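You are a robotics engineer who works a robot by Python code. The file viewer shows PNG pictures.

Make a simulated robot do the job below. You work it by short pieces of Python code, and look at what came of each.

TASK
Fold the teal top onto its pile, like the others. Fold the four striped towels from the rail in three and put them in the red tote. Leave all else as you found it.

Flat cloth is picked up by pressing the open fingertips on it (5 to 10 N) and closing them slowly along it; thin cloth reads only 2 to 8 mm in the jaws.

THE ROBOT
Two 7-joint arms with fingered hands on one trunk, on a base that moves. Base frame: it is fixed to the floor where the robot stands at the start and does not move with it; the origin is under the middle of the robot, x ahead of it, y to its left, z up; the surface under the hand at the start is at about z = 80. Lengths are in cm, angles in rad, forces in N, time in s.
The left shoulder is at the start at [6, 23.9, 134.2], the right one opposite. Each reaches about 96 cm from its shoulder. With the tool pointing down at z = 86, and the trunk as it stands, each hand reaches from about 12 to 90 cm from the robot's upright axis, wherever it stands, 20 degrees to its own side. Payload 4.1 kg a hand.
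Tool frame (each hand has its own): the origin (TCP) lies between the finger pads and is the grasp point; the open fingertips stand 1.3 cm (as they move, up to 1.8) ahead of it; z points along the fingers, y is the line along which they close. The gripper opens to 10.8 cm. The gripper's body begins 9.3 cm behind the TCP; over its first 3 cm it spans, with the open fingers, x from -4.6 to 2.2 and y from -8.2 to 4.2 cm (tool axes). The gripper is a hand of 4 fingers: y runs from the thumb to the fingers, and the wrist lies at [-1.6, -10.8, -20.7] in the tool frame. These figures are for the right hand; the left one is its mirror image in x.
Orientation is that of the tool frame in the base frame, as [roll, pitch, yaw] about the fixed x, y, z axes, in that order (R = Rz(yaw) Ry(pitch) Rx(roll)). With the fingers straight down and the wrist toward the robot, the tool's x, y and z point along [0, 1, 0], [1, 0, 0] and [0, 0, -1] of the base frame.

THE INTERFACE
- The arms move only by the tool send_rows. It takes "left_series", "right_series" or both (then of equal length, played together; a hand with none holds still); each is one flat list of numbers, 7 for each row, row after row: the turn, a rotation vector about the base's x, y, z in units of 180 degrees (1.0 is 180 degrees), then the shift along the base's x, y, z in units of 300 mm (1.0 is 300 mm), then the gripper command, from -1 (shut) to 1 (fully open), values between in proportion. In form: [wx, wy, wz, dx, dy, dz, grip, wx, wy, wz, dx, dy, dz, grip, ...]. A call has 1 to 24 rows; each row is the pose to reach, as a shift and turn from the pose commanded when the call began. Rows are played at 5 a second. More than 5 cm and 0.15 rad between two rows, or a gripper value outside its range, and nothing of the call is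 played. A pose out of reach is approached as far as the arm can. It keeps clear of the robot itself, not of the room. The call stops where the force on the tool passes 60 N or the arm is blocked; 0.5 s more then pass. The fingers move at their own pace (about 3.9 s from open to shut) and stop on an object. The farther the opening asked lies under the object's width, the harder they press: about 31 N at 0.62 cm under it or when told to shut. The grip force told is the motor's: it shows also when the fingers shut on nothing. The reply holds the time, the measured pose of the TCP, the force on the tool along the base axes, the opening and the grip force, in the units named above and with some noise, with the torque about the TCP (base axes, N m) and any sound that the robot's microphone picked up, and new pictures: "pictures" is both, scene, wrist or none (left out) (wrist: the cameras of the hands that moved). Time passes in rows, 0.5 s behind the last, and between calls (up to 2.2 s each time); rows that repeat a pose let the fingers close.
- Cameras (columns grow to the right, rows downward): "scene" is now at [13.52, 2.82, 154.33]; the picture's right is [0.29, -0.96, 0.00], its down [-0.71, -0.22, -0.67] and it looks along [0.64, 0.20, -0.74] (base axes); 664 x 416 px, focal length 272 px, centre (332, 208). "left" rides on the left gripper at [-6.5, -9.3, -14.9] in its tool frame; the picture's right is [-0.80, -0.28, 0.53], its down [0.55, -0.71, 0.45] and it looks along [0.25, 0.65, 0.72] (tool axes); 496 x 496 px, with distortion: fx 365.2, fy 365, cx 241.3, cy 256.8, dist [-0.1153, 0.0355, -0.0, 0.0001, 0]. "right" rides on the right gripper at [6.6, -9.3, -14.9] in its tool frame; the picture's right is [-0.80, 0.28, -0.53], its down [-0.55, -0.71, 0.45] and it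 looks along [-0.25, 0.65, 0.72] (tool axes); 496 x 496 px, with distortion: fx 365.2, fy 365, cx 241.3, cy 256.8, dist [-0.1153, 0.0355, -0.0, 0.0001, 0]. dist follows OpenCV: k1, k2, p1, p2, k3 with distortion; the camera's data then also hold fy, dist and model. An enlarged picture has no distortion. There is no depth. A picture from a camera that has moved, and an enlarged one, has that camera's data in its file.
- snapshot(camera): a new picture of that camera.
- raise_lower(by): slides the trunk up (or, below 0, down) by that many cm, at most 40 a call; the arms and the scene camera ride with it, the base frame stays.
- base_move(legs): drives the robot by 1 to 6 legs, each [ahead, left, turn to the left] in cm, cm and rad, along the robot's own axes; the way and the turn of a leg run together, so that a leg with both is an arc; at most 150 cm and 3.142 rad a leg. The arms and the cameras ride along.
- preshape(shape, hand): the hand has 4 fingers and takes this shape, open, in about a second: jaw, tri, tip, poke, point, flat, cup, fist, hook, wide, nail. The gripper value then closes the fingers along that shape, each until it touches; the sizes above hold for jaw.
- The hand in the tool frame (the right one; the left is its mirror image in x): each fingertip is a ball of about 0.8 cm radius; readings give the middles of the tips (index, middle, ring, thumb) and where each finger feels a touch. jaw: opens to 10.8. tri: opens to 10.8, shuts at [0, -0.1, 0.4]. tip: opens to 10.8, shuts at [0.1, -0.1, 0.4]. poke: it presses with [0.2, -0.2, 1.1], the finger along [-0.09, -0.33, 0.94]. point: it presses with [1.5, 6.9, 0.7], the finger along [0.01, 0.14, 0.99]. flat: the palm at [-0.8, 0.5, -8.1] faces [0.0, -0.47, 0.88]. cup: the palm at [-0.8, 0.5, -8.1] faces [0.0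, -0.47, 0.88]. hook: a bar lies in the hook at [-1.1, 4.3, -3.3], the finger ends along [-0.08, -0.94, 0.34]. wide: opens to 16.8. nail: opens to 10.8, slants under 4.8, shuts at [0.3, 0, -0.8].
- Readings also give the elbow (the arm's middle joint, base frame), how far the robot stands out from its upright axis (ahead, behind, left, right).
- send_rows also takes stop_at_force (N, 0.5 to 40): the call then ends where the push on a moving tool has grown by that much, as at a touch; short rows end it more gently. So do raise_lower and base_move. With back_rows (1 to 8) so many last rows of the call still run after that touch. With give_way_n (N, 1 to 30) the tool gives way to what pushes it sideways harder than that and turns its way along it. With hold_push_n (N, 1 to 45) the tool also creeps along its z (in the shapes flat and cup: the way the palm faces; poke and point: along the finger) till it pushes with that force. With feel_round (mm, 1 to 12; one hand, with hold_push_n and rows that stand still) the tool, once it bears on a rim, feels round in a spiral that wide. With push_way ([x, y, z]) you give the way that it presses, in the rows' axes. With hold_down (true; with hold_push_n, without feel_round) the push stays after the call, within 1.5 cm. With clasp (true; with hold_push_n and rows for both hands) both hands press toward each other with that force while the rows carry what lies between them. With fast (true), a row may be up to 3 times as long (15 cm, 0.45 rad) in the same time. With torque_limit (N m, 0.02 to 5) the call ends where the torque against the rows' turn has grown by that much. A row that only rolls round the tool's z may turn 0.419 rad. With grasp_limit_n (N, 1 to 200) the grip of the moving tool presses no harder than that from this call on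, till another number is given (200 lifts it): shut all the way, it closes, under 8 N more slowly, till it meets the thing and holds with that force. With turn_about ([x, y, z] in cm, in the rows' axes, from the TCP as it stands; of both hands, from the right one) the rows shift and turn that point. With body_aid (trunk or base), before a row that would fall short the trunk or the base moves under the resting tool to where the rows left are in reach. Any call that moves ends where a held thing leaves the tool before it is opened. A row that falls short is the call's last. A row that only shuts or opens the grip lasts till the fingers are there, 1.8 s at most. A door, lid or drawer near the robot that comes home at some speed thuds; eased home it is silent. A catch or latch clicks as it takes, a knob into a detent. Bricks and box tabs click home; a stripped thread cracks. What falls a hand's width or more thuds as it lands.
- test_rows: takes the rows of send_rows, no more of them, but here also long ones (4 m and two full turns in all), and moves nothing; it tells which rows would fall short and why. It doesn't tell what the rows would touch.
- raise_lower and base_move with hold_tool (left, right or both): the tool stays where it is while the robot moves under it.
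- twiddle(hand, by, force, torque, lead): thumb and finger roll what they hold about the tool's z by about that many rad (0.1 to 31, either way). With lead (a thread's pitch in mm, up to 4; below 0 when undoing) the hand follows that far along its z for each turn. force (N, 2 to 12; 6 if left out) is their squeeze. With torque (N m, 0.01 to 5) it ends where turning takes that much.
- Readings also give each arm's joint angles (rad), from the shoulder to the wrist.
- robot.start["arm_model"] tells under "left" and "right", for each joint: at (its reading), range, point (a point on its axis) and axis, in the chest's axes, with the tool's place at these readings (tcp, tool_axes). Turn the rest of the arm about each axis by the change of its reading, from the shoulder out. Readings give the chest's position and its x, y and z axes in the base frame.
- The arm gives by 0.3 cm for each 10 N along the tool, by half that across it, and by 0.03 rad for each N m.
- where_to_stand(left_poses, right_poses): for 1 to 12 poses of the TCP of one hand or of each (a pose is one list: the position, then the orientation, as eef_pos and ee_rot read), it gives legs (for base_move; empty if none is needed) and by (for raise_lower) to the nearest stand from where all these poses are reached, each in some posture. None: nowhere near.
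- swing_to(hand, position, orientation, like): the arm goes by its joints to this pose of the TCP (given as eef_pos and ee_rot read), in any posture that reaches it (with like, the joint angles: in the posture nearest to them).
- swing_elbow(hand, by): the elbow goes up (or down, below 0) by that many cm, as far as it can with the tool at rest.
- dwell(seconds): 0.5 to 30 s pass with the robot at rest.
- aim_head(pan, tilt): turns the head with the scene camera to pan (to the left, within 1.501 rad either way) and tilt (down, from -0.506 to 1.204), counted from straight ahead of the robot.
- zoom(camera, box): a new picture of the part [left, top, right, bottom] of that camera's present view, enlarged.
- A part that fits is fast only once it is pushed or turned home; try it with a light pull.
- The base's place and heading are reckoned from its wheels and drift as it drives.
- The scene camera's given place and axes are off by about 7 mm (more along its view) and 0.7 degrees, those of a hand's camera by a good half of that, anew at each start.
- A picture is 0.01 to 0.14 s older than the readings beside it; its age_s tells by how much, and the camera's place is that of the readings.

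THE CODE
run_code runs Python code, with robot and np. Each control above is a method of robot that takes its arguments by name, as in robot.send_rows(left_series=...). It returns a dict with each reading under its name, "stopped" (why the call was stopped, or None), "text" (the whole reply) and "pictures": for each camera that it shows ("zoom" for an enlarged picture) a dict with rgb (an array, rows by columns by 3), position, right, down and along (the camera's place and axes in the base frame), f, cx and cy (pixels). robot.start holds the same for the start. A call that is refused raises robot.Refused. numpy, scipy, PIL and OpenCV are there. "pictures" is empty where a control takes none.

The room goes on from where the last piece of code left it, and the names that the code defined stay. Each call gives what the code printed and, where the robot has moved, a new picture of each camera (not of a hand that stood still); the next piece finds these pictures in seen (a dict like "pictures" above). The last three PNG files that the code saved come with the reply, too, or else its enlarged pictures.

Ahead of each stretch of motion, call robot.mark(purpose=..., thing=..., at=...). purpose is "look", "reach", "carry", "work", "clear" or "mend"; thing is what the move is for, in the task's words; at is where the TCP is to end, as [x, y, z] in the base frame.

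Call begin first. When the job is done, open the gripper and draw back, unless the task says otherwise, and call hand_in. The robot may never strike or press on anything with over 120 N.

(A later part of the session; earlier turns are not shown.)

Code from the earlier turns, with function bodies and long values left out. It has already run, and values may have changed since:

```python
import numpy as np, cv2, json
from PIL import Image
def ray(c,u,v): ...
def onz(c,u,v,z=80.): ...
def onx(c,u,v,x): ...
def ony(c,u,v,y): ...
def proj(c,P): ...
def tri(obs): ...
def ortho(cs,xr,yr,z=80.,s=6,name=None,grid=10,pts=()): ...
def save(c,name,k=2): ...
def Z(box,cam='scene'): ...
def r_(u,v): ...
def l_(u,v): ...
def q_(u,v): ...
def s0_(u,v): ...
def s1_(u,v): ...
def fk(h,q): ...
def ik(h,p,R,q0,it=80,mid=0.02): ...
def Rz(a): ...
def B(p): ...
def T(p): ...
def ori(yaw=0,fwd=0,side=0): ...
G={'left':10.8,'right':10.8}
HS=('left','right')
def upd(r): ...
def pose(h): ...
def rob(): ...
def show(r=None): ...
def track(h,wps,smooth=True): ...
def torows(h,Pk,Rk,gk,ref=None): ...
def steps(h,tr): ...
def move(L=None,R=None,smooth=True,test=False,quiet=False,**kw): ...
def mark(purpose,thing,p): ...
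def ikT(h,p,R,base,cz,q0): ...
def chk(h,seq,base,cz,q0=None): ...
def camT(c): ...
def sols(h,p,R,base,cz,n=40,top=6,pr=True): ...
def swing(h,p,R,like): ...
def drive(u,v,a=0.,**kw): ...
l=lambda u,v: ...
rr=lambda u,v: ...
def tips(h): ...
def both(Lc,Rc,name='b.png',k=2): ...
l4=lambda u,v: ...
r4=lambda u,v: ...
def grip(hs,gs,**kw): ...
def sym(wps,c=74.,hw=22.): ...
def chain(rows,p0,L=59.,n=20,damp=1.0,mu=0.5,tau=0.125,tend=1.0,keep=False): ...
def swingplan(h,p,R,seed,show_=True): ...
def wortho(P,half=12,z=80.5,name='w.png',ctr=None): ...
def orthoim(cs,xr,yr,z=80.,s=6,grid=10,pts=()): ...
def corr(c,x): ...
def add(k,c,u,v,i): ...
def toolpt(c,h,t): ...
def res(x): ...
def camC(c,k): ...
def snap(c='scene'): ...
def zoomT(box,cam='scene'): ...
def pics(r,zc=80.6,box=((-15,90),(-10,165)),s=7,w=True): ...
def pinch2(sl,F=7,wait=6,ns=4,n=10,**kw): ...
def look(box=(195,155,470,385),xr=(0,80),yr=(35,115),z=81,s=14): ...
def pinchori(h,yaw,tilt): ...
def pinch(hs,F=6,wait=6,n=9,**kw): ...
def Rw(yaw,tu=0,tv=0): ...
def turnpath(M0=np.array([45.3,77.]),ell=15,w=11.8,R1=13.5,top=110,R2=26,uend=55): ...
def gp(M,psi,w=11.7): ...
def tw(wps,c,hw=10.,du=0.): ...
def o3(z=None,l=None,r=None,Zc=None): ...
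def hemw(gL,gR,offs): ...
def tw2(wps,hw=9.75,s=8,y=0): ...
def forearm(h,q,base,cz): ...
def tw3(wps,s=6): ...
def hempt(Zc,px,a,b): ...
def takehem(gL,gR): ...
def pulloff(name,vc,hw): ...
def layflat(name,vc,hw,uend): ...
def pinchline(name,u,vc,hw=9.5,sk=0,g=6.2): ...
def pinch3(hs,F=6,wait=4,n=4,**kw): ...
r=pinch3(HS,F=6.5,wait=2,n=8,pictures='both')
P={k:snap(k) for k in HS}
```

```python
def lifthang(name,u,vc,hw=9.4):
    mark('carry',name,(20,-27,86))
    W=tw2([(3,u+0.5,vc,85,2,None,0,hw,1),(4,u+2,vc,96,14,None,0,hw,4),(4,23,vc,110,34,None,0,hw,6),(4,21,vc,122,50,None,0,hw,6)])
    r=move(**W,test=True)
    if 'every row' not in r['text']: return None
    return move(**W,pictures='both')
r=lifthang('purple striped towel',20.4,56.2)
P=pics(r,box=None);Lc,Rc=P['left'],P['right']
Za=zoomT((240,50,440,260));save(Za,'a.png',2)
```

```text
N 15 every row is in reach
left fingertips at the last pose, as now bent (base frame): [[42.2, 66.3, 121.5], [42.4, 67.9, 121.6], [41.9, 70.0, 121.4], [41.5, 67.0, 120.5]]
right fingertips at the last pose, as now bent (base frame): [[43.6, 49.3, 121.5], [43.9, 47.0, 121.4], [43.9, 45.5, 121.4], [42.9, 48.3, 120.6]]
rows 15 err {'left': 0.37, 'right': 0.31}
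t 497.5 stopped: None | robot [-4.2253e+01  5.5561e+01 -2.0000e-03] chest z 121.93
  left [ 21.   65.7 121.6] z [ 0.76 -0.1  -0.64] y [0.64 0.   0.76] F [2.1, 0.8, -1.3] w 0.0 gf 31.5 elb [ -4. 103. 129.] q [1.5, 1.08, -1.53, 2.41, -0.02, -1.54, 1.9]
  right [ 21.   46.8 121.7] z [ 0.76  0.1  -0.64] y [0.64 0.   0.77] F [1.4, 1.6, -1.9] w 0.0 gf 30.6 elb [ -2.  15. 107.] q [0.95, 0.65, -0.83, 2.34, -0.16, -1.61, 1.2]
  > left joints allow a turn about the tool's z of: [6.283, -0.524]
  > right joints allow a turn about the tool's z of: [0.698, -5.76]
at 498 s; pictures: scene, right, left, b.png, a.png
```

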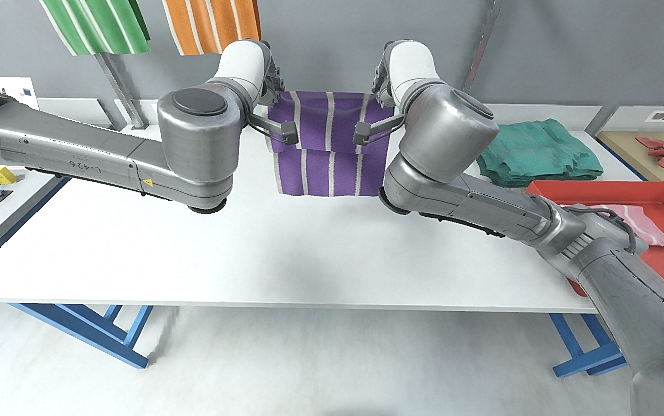

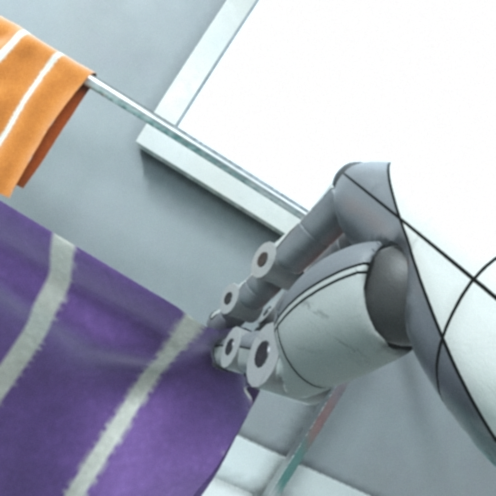

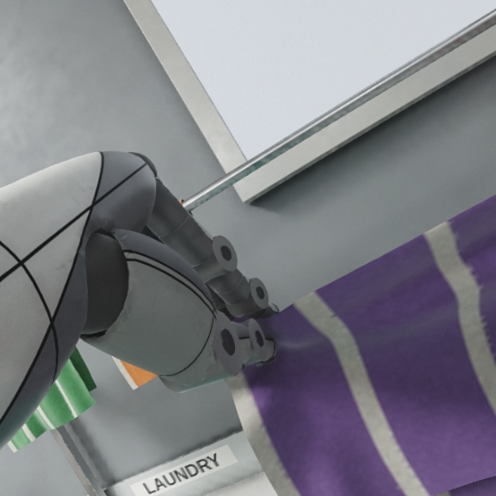

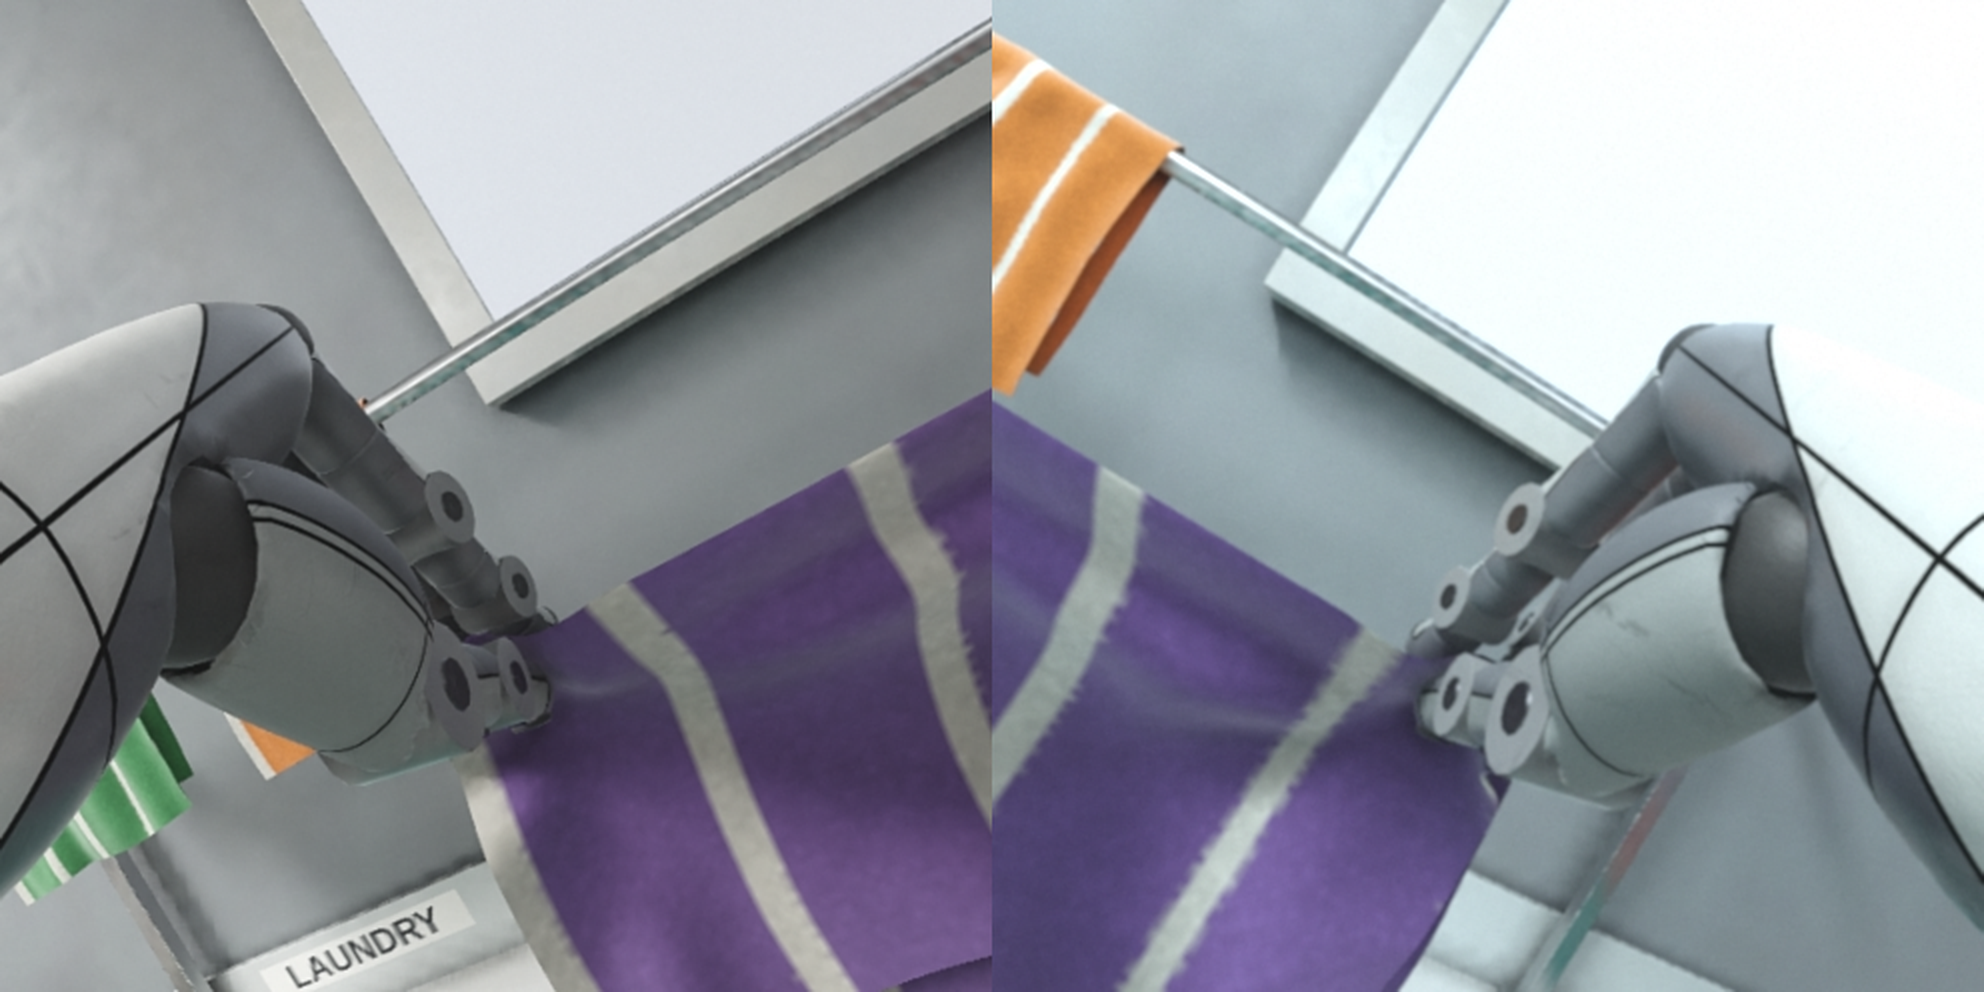

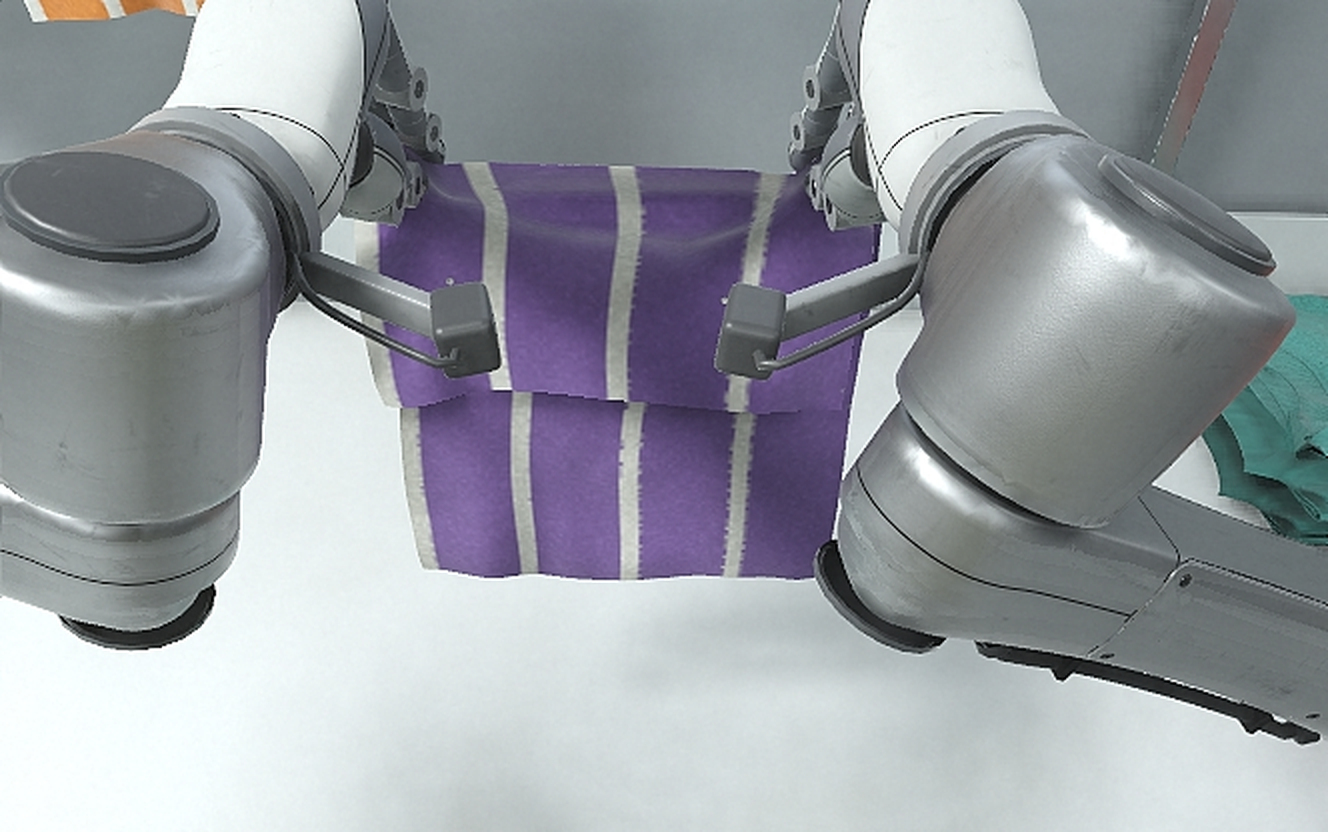

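```python
for nm,px in dict(hemS1=(502,390),hemS2=(618,401),hemS3=(737,410),tailL=(422,568),tailS1=(529,572),tailS2=(630,579),tailS3=(733,577)).items(): print(nm,onx(Za,px[0]/2,px[1]/2,21.5 if 'hem' in nm else 22.5).round(1))
print(o3((622,166),(872,456),(1120,479),Za))
r=drive(-44.5,-26.3,0.)
S=snap();Za=zoomT((200,40,480,330));save(Za,'a.png',2)
Image.fromarray(np.hstack([orthoim([S],(-5,45),(-58,4),z=88.9,s=13,grid=5),orthoim([S],(-5,45),(-58,4),z=81.5,s=13,grid=5)])).save('o.png')
```

```text
hemS1 [ 21.5  62.5 109. ]
hemS2 [ 21.5  56.3 108.3]
hemS3 [ 21.5  49.8 107.8]
tailL [22.5 68.9 94.8]
tailS1 [22.5 62.  94.5]
tailS2 [22.5 55.6 94. ]
tailS3 [22.5 49.  94.2]
(array([ 19.49,  56.03, 121.81]), [0.15, 0.11, 0.06])
t 505.1 stopped: None | robot [-4.4708e+01 -2.9680e+01 -1.6000e-02] chest z 121.93
  left [ 18.5 -20.  121.6] z [ 0.76 -0.11 -0.64] y [ 0.64 -0.    0.76] F [0.9, -0.4, -0.5] w 0.0 gf 30.7 elb [ -6.  18. 129.] q [1.5, 1.08, -1.53, 2.41, -0.02, -1.54, 1.9]
  right [ 18.4 -38.9 121.7] z [ 0.76  0.09 -0.64] y [ 0.64 -0.    0.77] F [1.8, 2.7, -0.2] w 0.0 gf 31.2 elb [ -5. -70. 107.] q [0.95, 0.65, -0.83, 2.34, -0.16, -1.61, 1.2]
at 505 s; pictures: scene, right, left, a.png, o.png
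```

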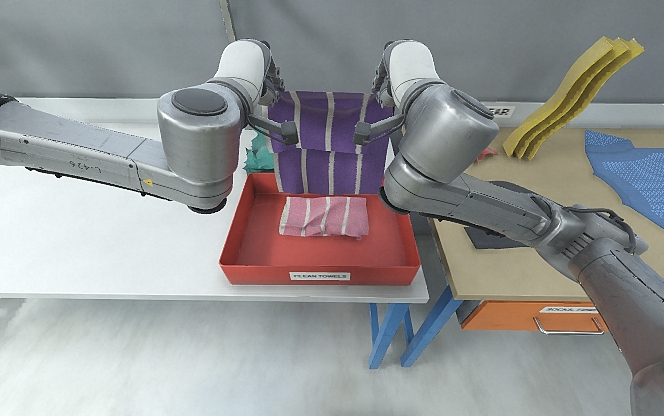

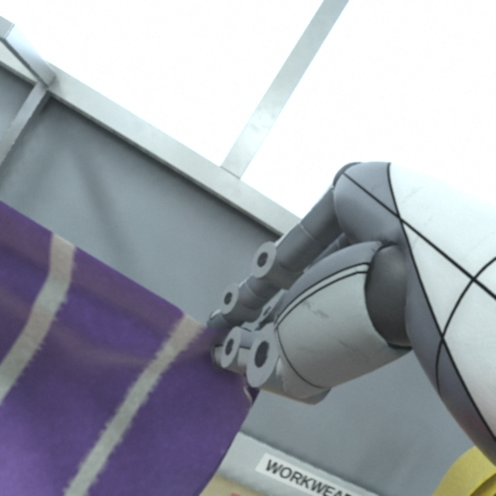

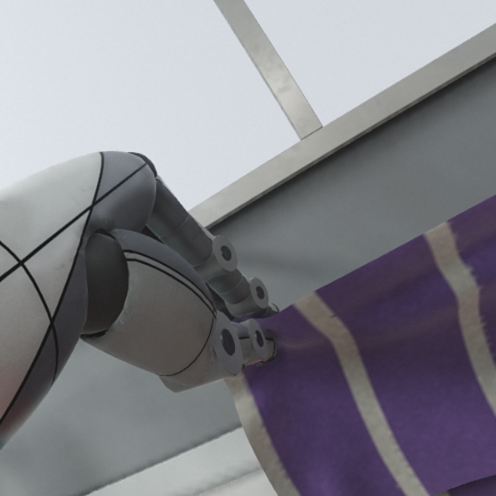

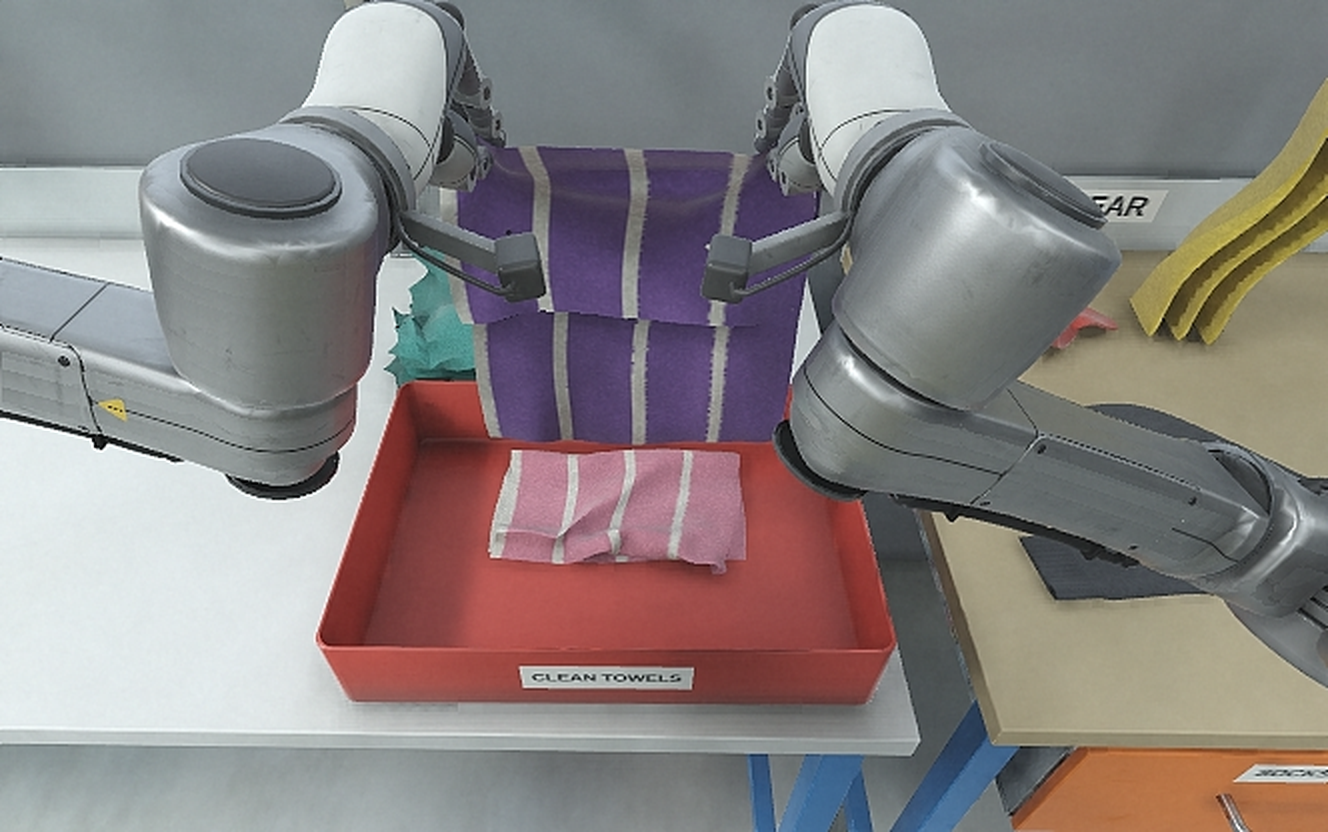

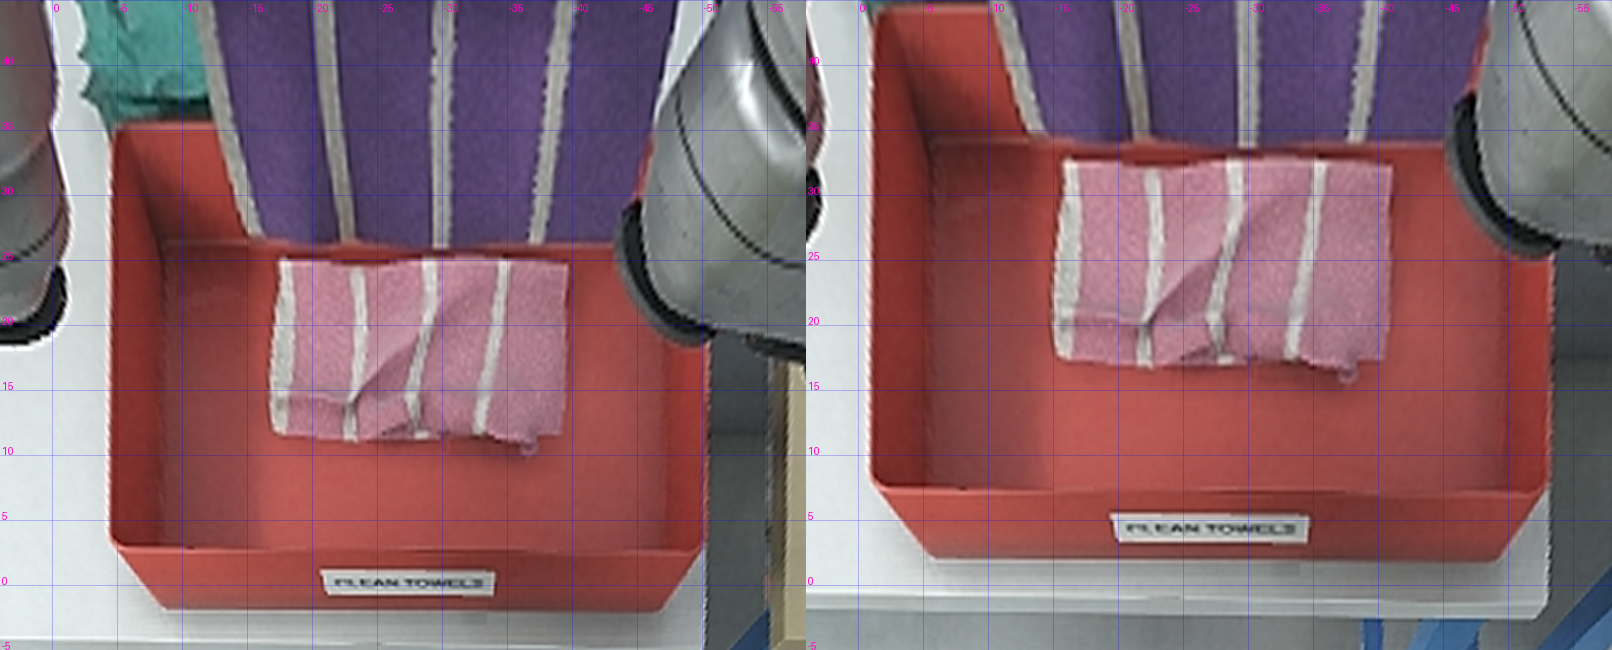

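```python
vc=-27.8
W=tw2([(5,12.8,vc,112.3,42,None),(2,17,vc,109.9,37,None),(2,23,vc,107,30,None),(3,30.3,vc,101.5,22,None),(3,31.8,vc,97.5,16,None)],hw=9.4,s=6)
r=move(**W,test=True)
if 'every row' in r['text']:
    mark('work','purple striped towel',(19,-28,85.5))
    r=move(**W,pictures='both');P=pics(r,box=None);Lc,Rc=P['left'],P['right']
    Za=look((210,130,430,290),xr=(0,45),yr=(-52,-2),z=82.5,s=20)
```

```text
N 15 every row is in reach
left fingertips at the last pose, as now bent (base frame): [[59.7, -16.8, 97.2], [59.8, -15.1, 97.1], [59.3, -13.0, 97.2], [58.6, -16.0, 96.8]]
right fingertips at the last pose, as now bent (base frame): [[61.1, -33.6, 97.2], [61.1, -35.8, 97.0], [61.2, -37.3, 97.2], [60.1, -34.5, 96.9]]
rows 15 err {'left': 0.06, 'right': 0.07}
t 508.8 stopped: None | robot [-4.4698e+01 -2.9681e+01 -1.6000e-02] chest z 122.0
  left [ 31.7 -18.4  97.5] z [ 0.27 -0.11 -0.96] y [0.96 0.   0.28] F [0.4, -0.5, 0.4] w 0.0 gf 31.1 elb [ -5.  13. 110.] q [1.0, 0.76, -1.07, 1.78, 0.36, -1.17, 1.35]
  right [ 31.7 -37.2  97.5] z [ 0.27  0.11 -0.96] y [ 0.96 -0.    0.27] F [0.6, 0.6, 0.2] w 0.0 gf 31.5 elb [ -5. -66. 104.] q [0.9, 0.51, -0.86, 1.7, 0.26, -1.29, 1.14]
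  > left joints allow a turn about the tool's z of: [1.047, -1.047]
  > right joints allow a turn about the tool's z of: [0.873, -2.618]
at 509 s; pictures: scene, right, left, b.png, a.png, o.png
```

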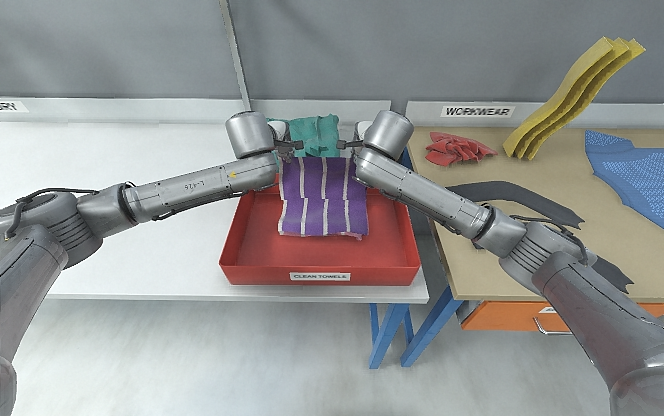

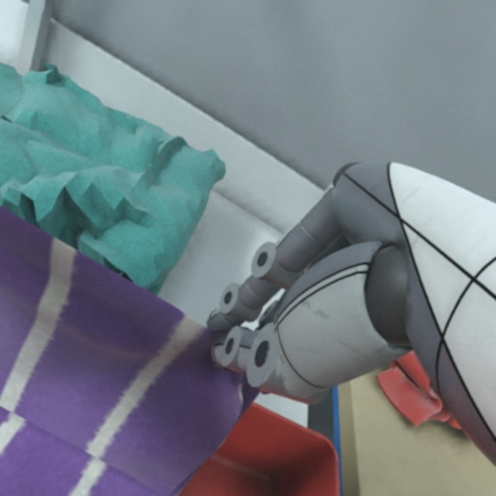

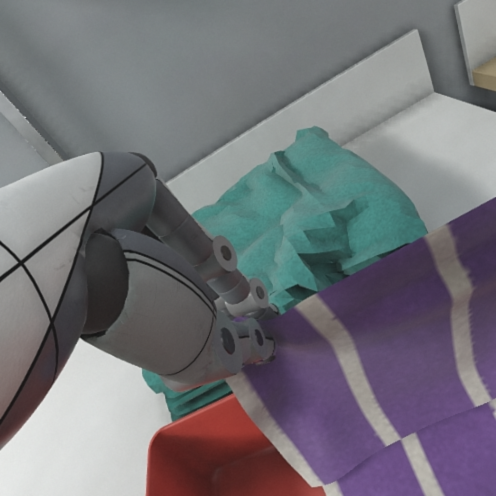

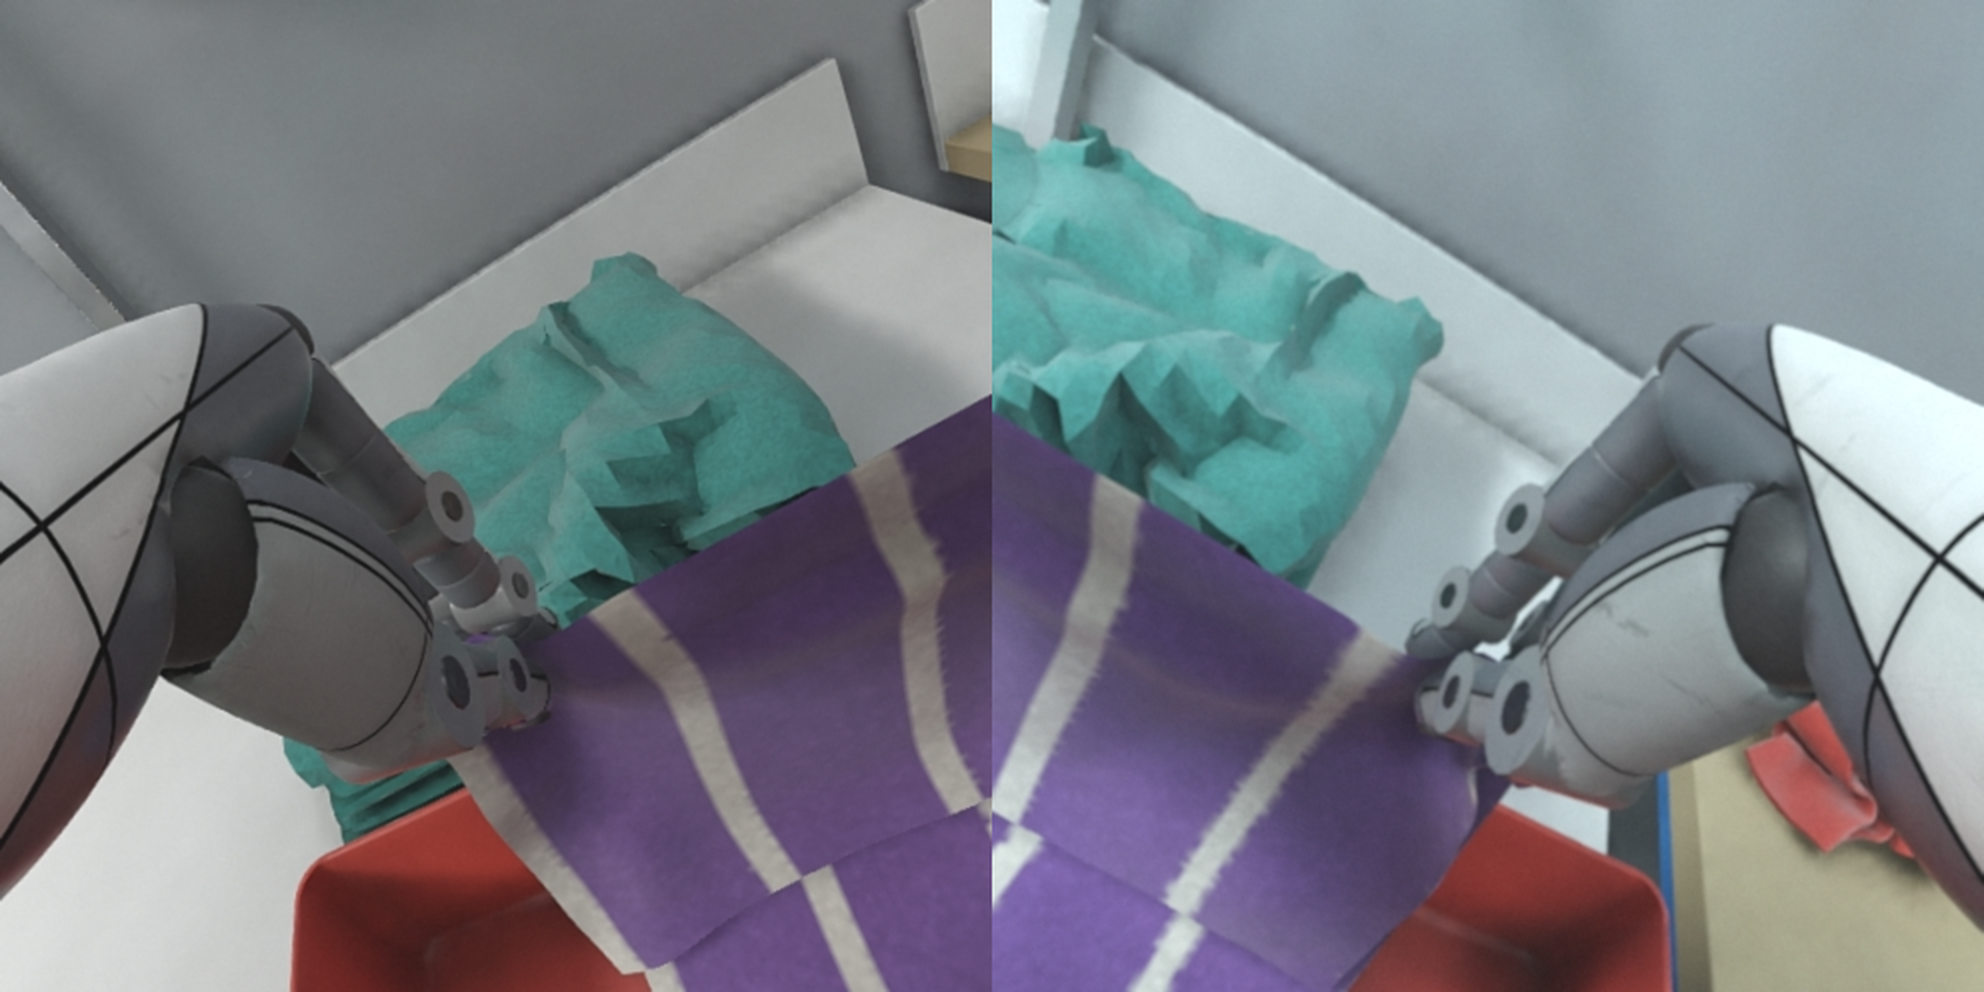

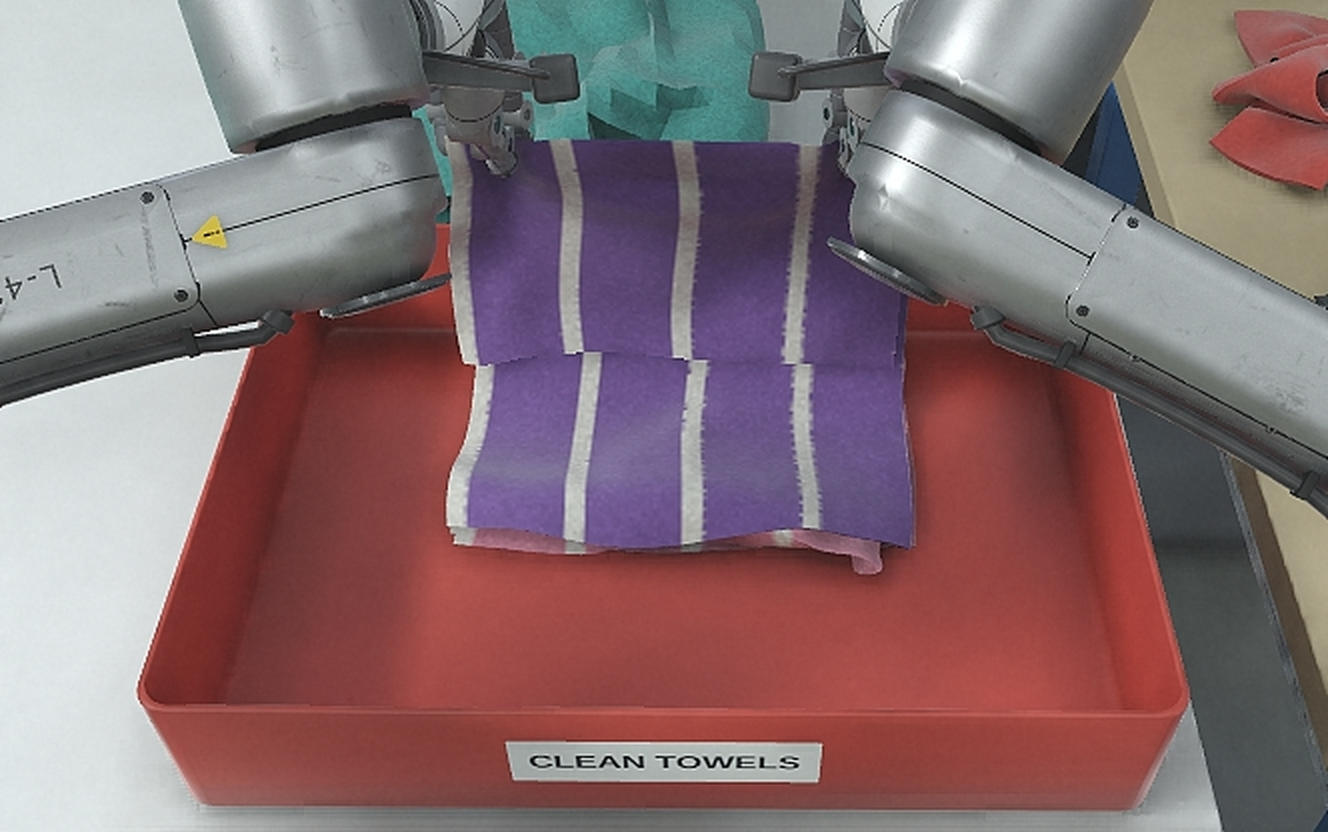

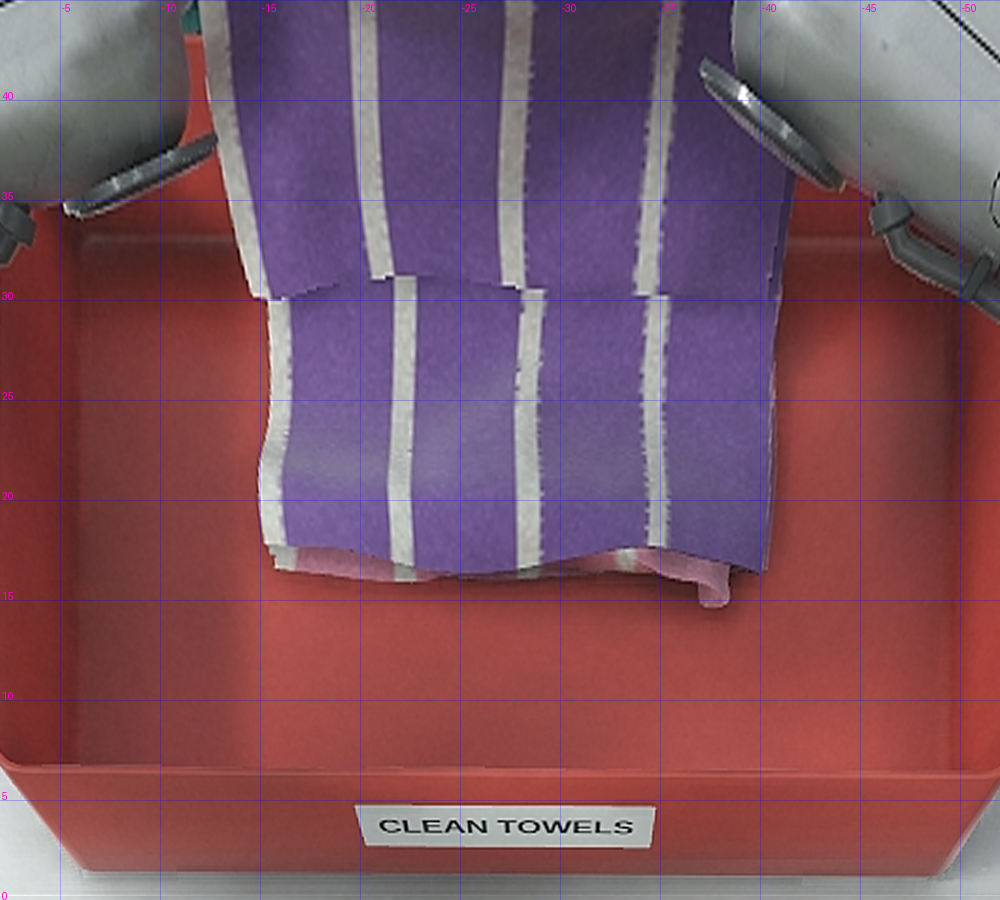

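```python
print(rob(), G)
look((210,130,430,290),xr=(0,45),yr=(-52,-2),z=84,s=16)
```

```text
[-4.46980628e+01 -2.96807291e+01 -1.60000000e-02] {'left': 0.0, 'right': 0.0}
at 509 s; pictures: a.png, o.png
```

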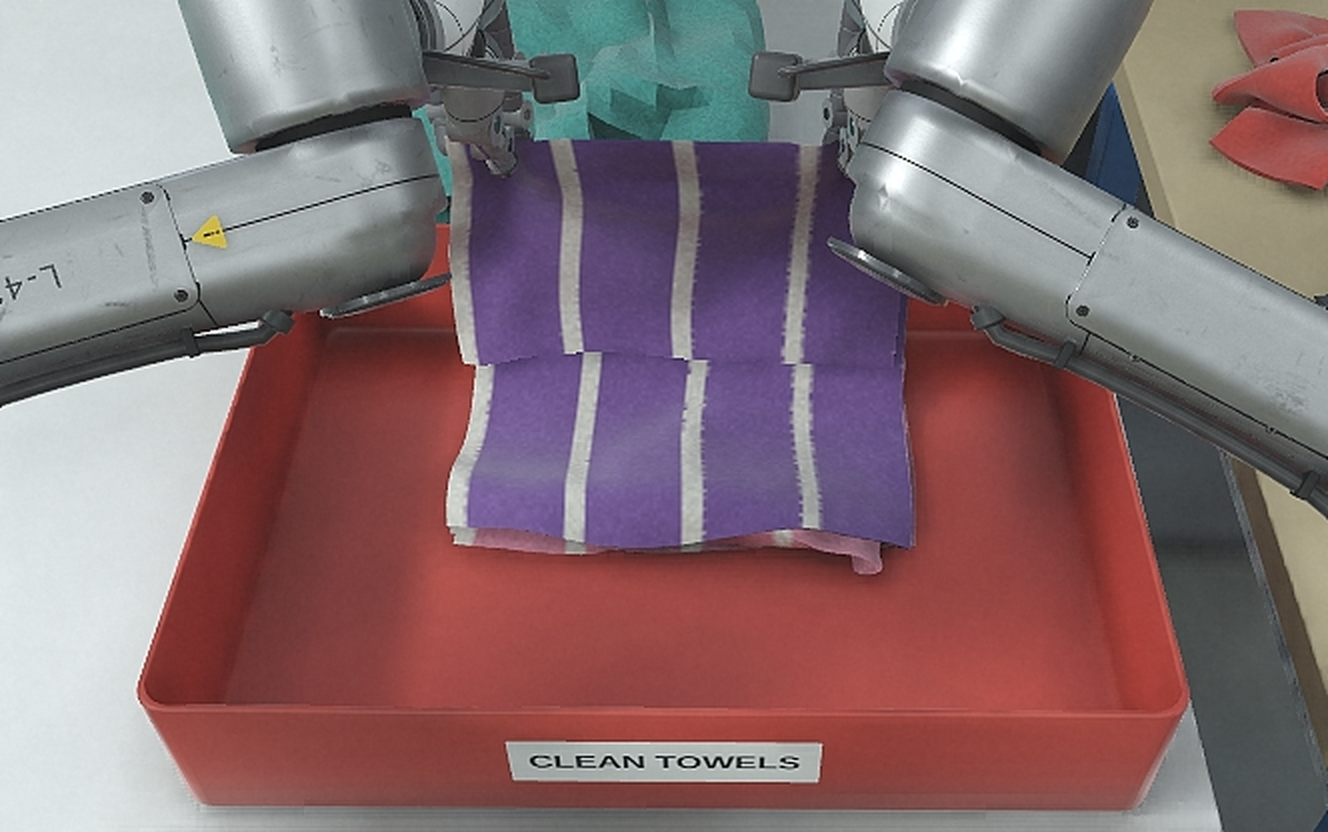

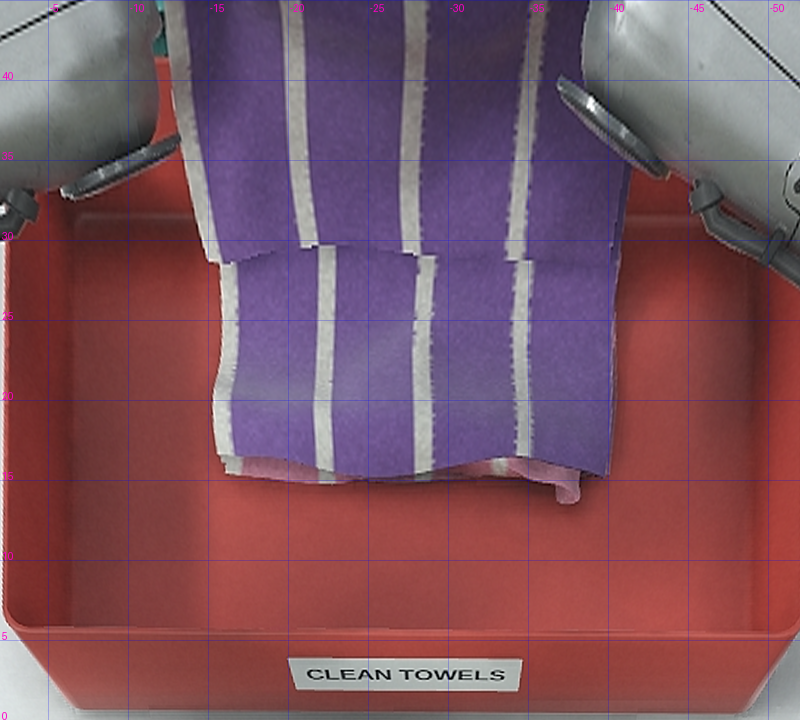

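```python
vc=-27.8
mark('work','purple striped towel',(18.8,vc,85.7))
W=tw2([(2,30.8,vc,95.3,15,None),(4,25.8,vc,90.5,12,None),(5,18.8,vc,85.7,10,None)],hw=9.4,s=6)
r=move(**W,test=True)
if 'every row' in r['text']:
    r=move(**W,pictures='both');P=pics(r,box=None)
    look((210,130,430,290),xr=(0,45),yr=(-52,-2),z=84,s=16)
```

```text
N 11 every row is in reach
left fingertips at the last pose, as now bent (base frame): [[46.8, -17.9, 85.4], [46.8, -16.2, 85.3], [46.4, -14.1, 85.4], [45.6, -17.1, 85.2]]
right fingertips at the last pose, as now bent (base frame): [[48.1, -34.6, 85.4], [48.2, -36.8, 85.3], [48.3, -38.4, 85.4], [47.1, -35.5, 85.2]]
rows 11 err {'left': 0.06, 'right': 0.06}
t 511.7 stopped: None | robot [-4.4698e+01 -2.9681e+01 -1.6000e-02] chest z 121.84
  left [ 18.8 -18.4  85.8] z [ 0.18 -0.1  -0.98] y [0.98 0.   0.18] F [2.4, 0.7, -2.0] w 0.0 gf 30.6 elb [-11.  16. 103.] q [0.74, 0.78, -1.17, 2.02, 0.16, -1.28, 1.49]
  right [ 18.9 -37.2  85.7] z [ 0.17  0.1  -0.98] y [0.98 0.   0.18] F [0.9, 0.2, -0.1] w 0.0 gf 30.9 elb [-13. -69.  96.] q [0.62, 0.54, -0.97, 1.94, 0.09, -1.37, 1.25]
  > left joints allow a turn about the tool's z of: [6.283, -1.047]
  > right joints allow a turn about the tool's z of: [0.873, -1.396]
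at 512 s; pictures: scene, right, left, b.png, a.png, o.png
```

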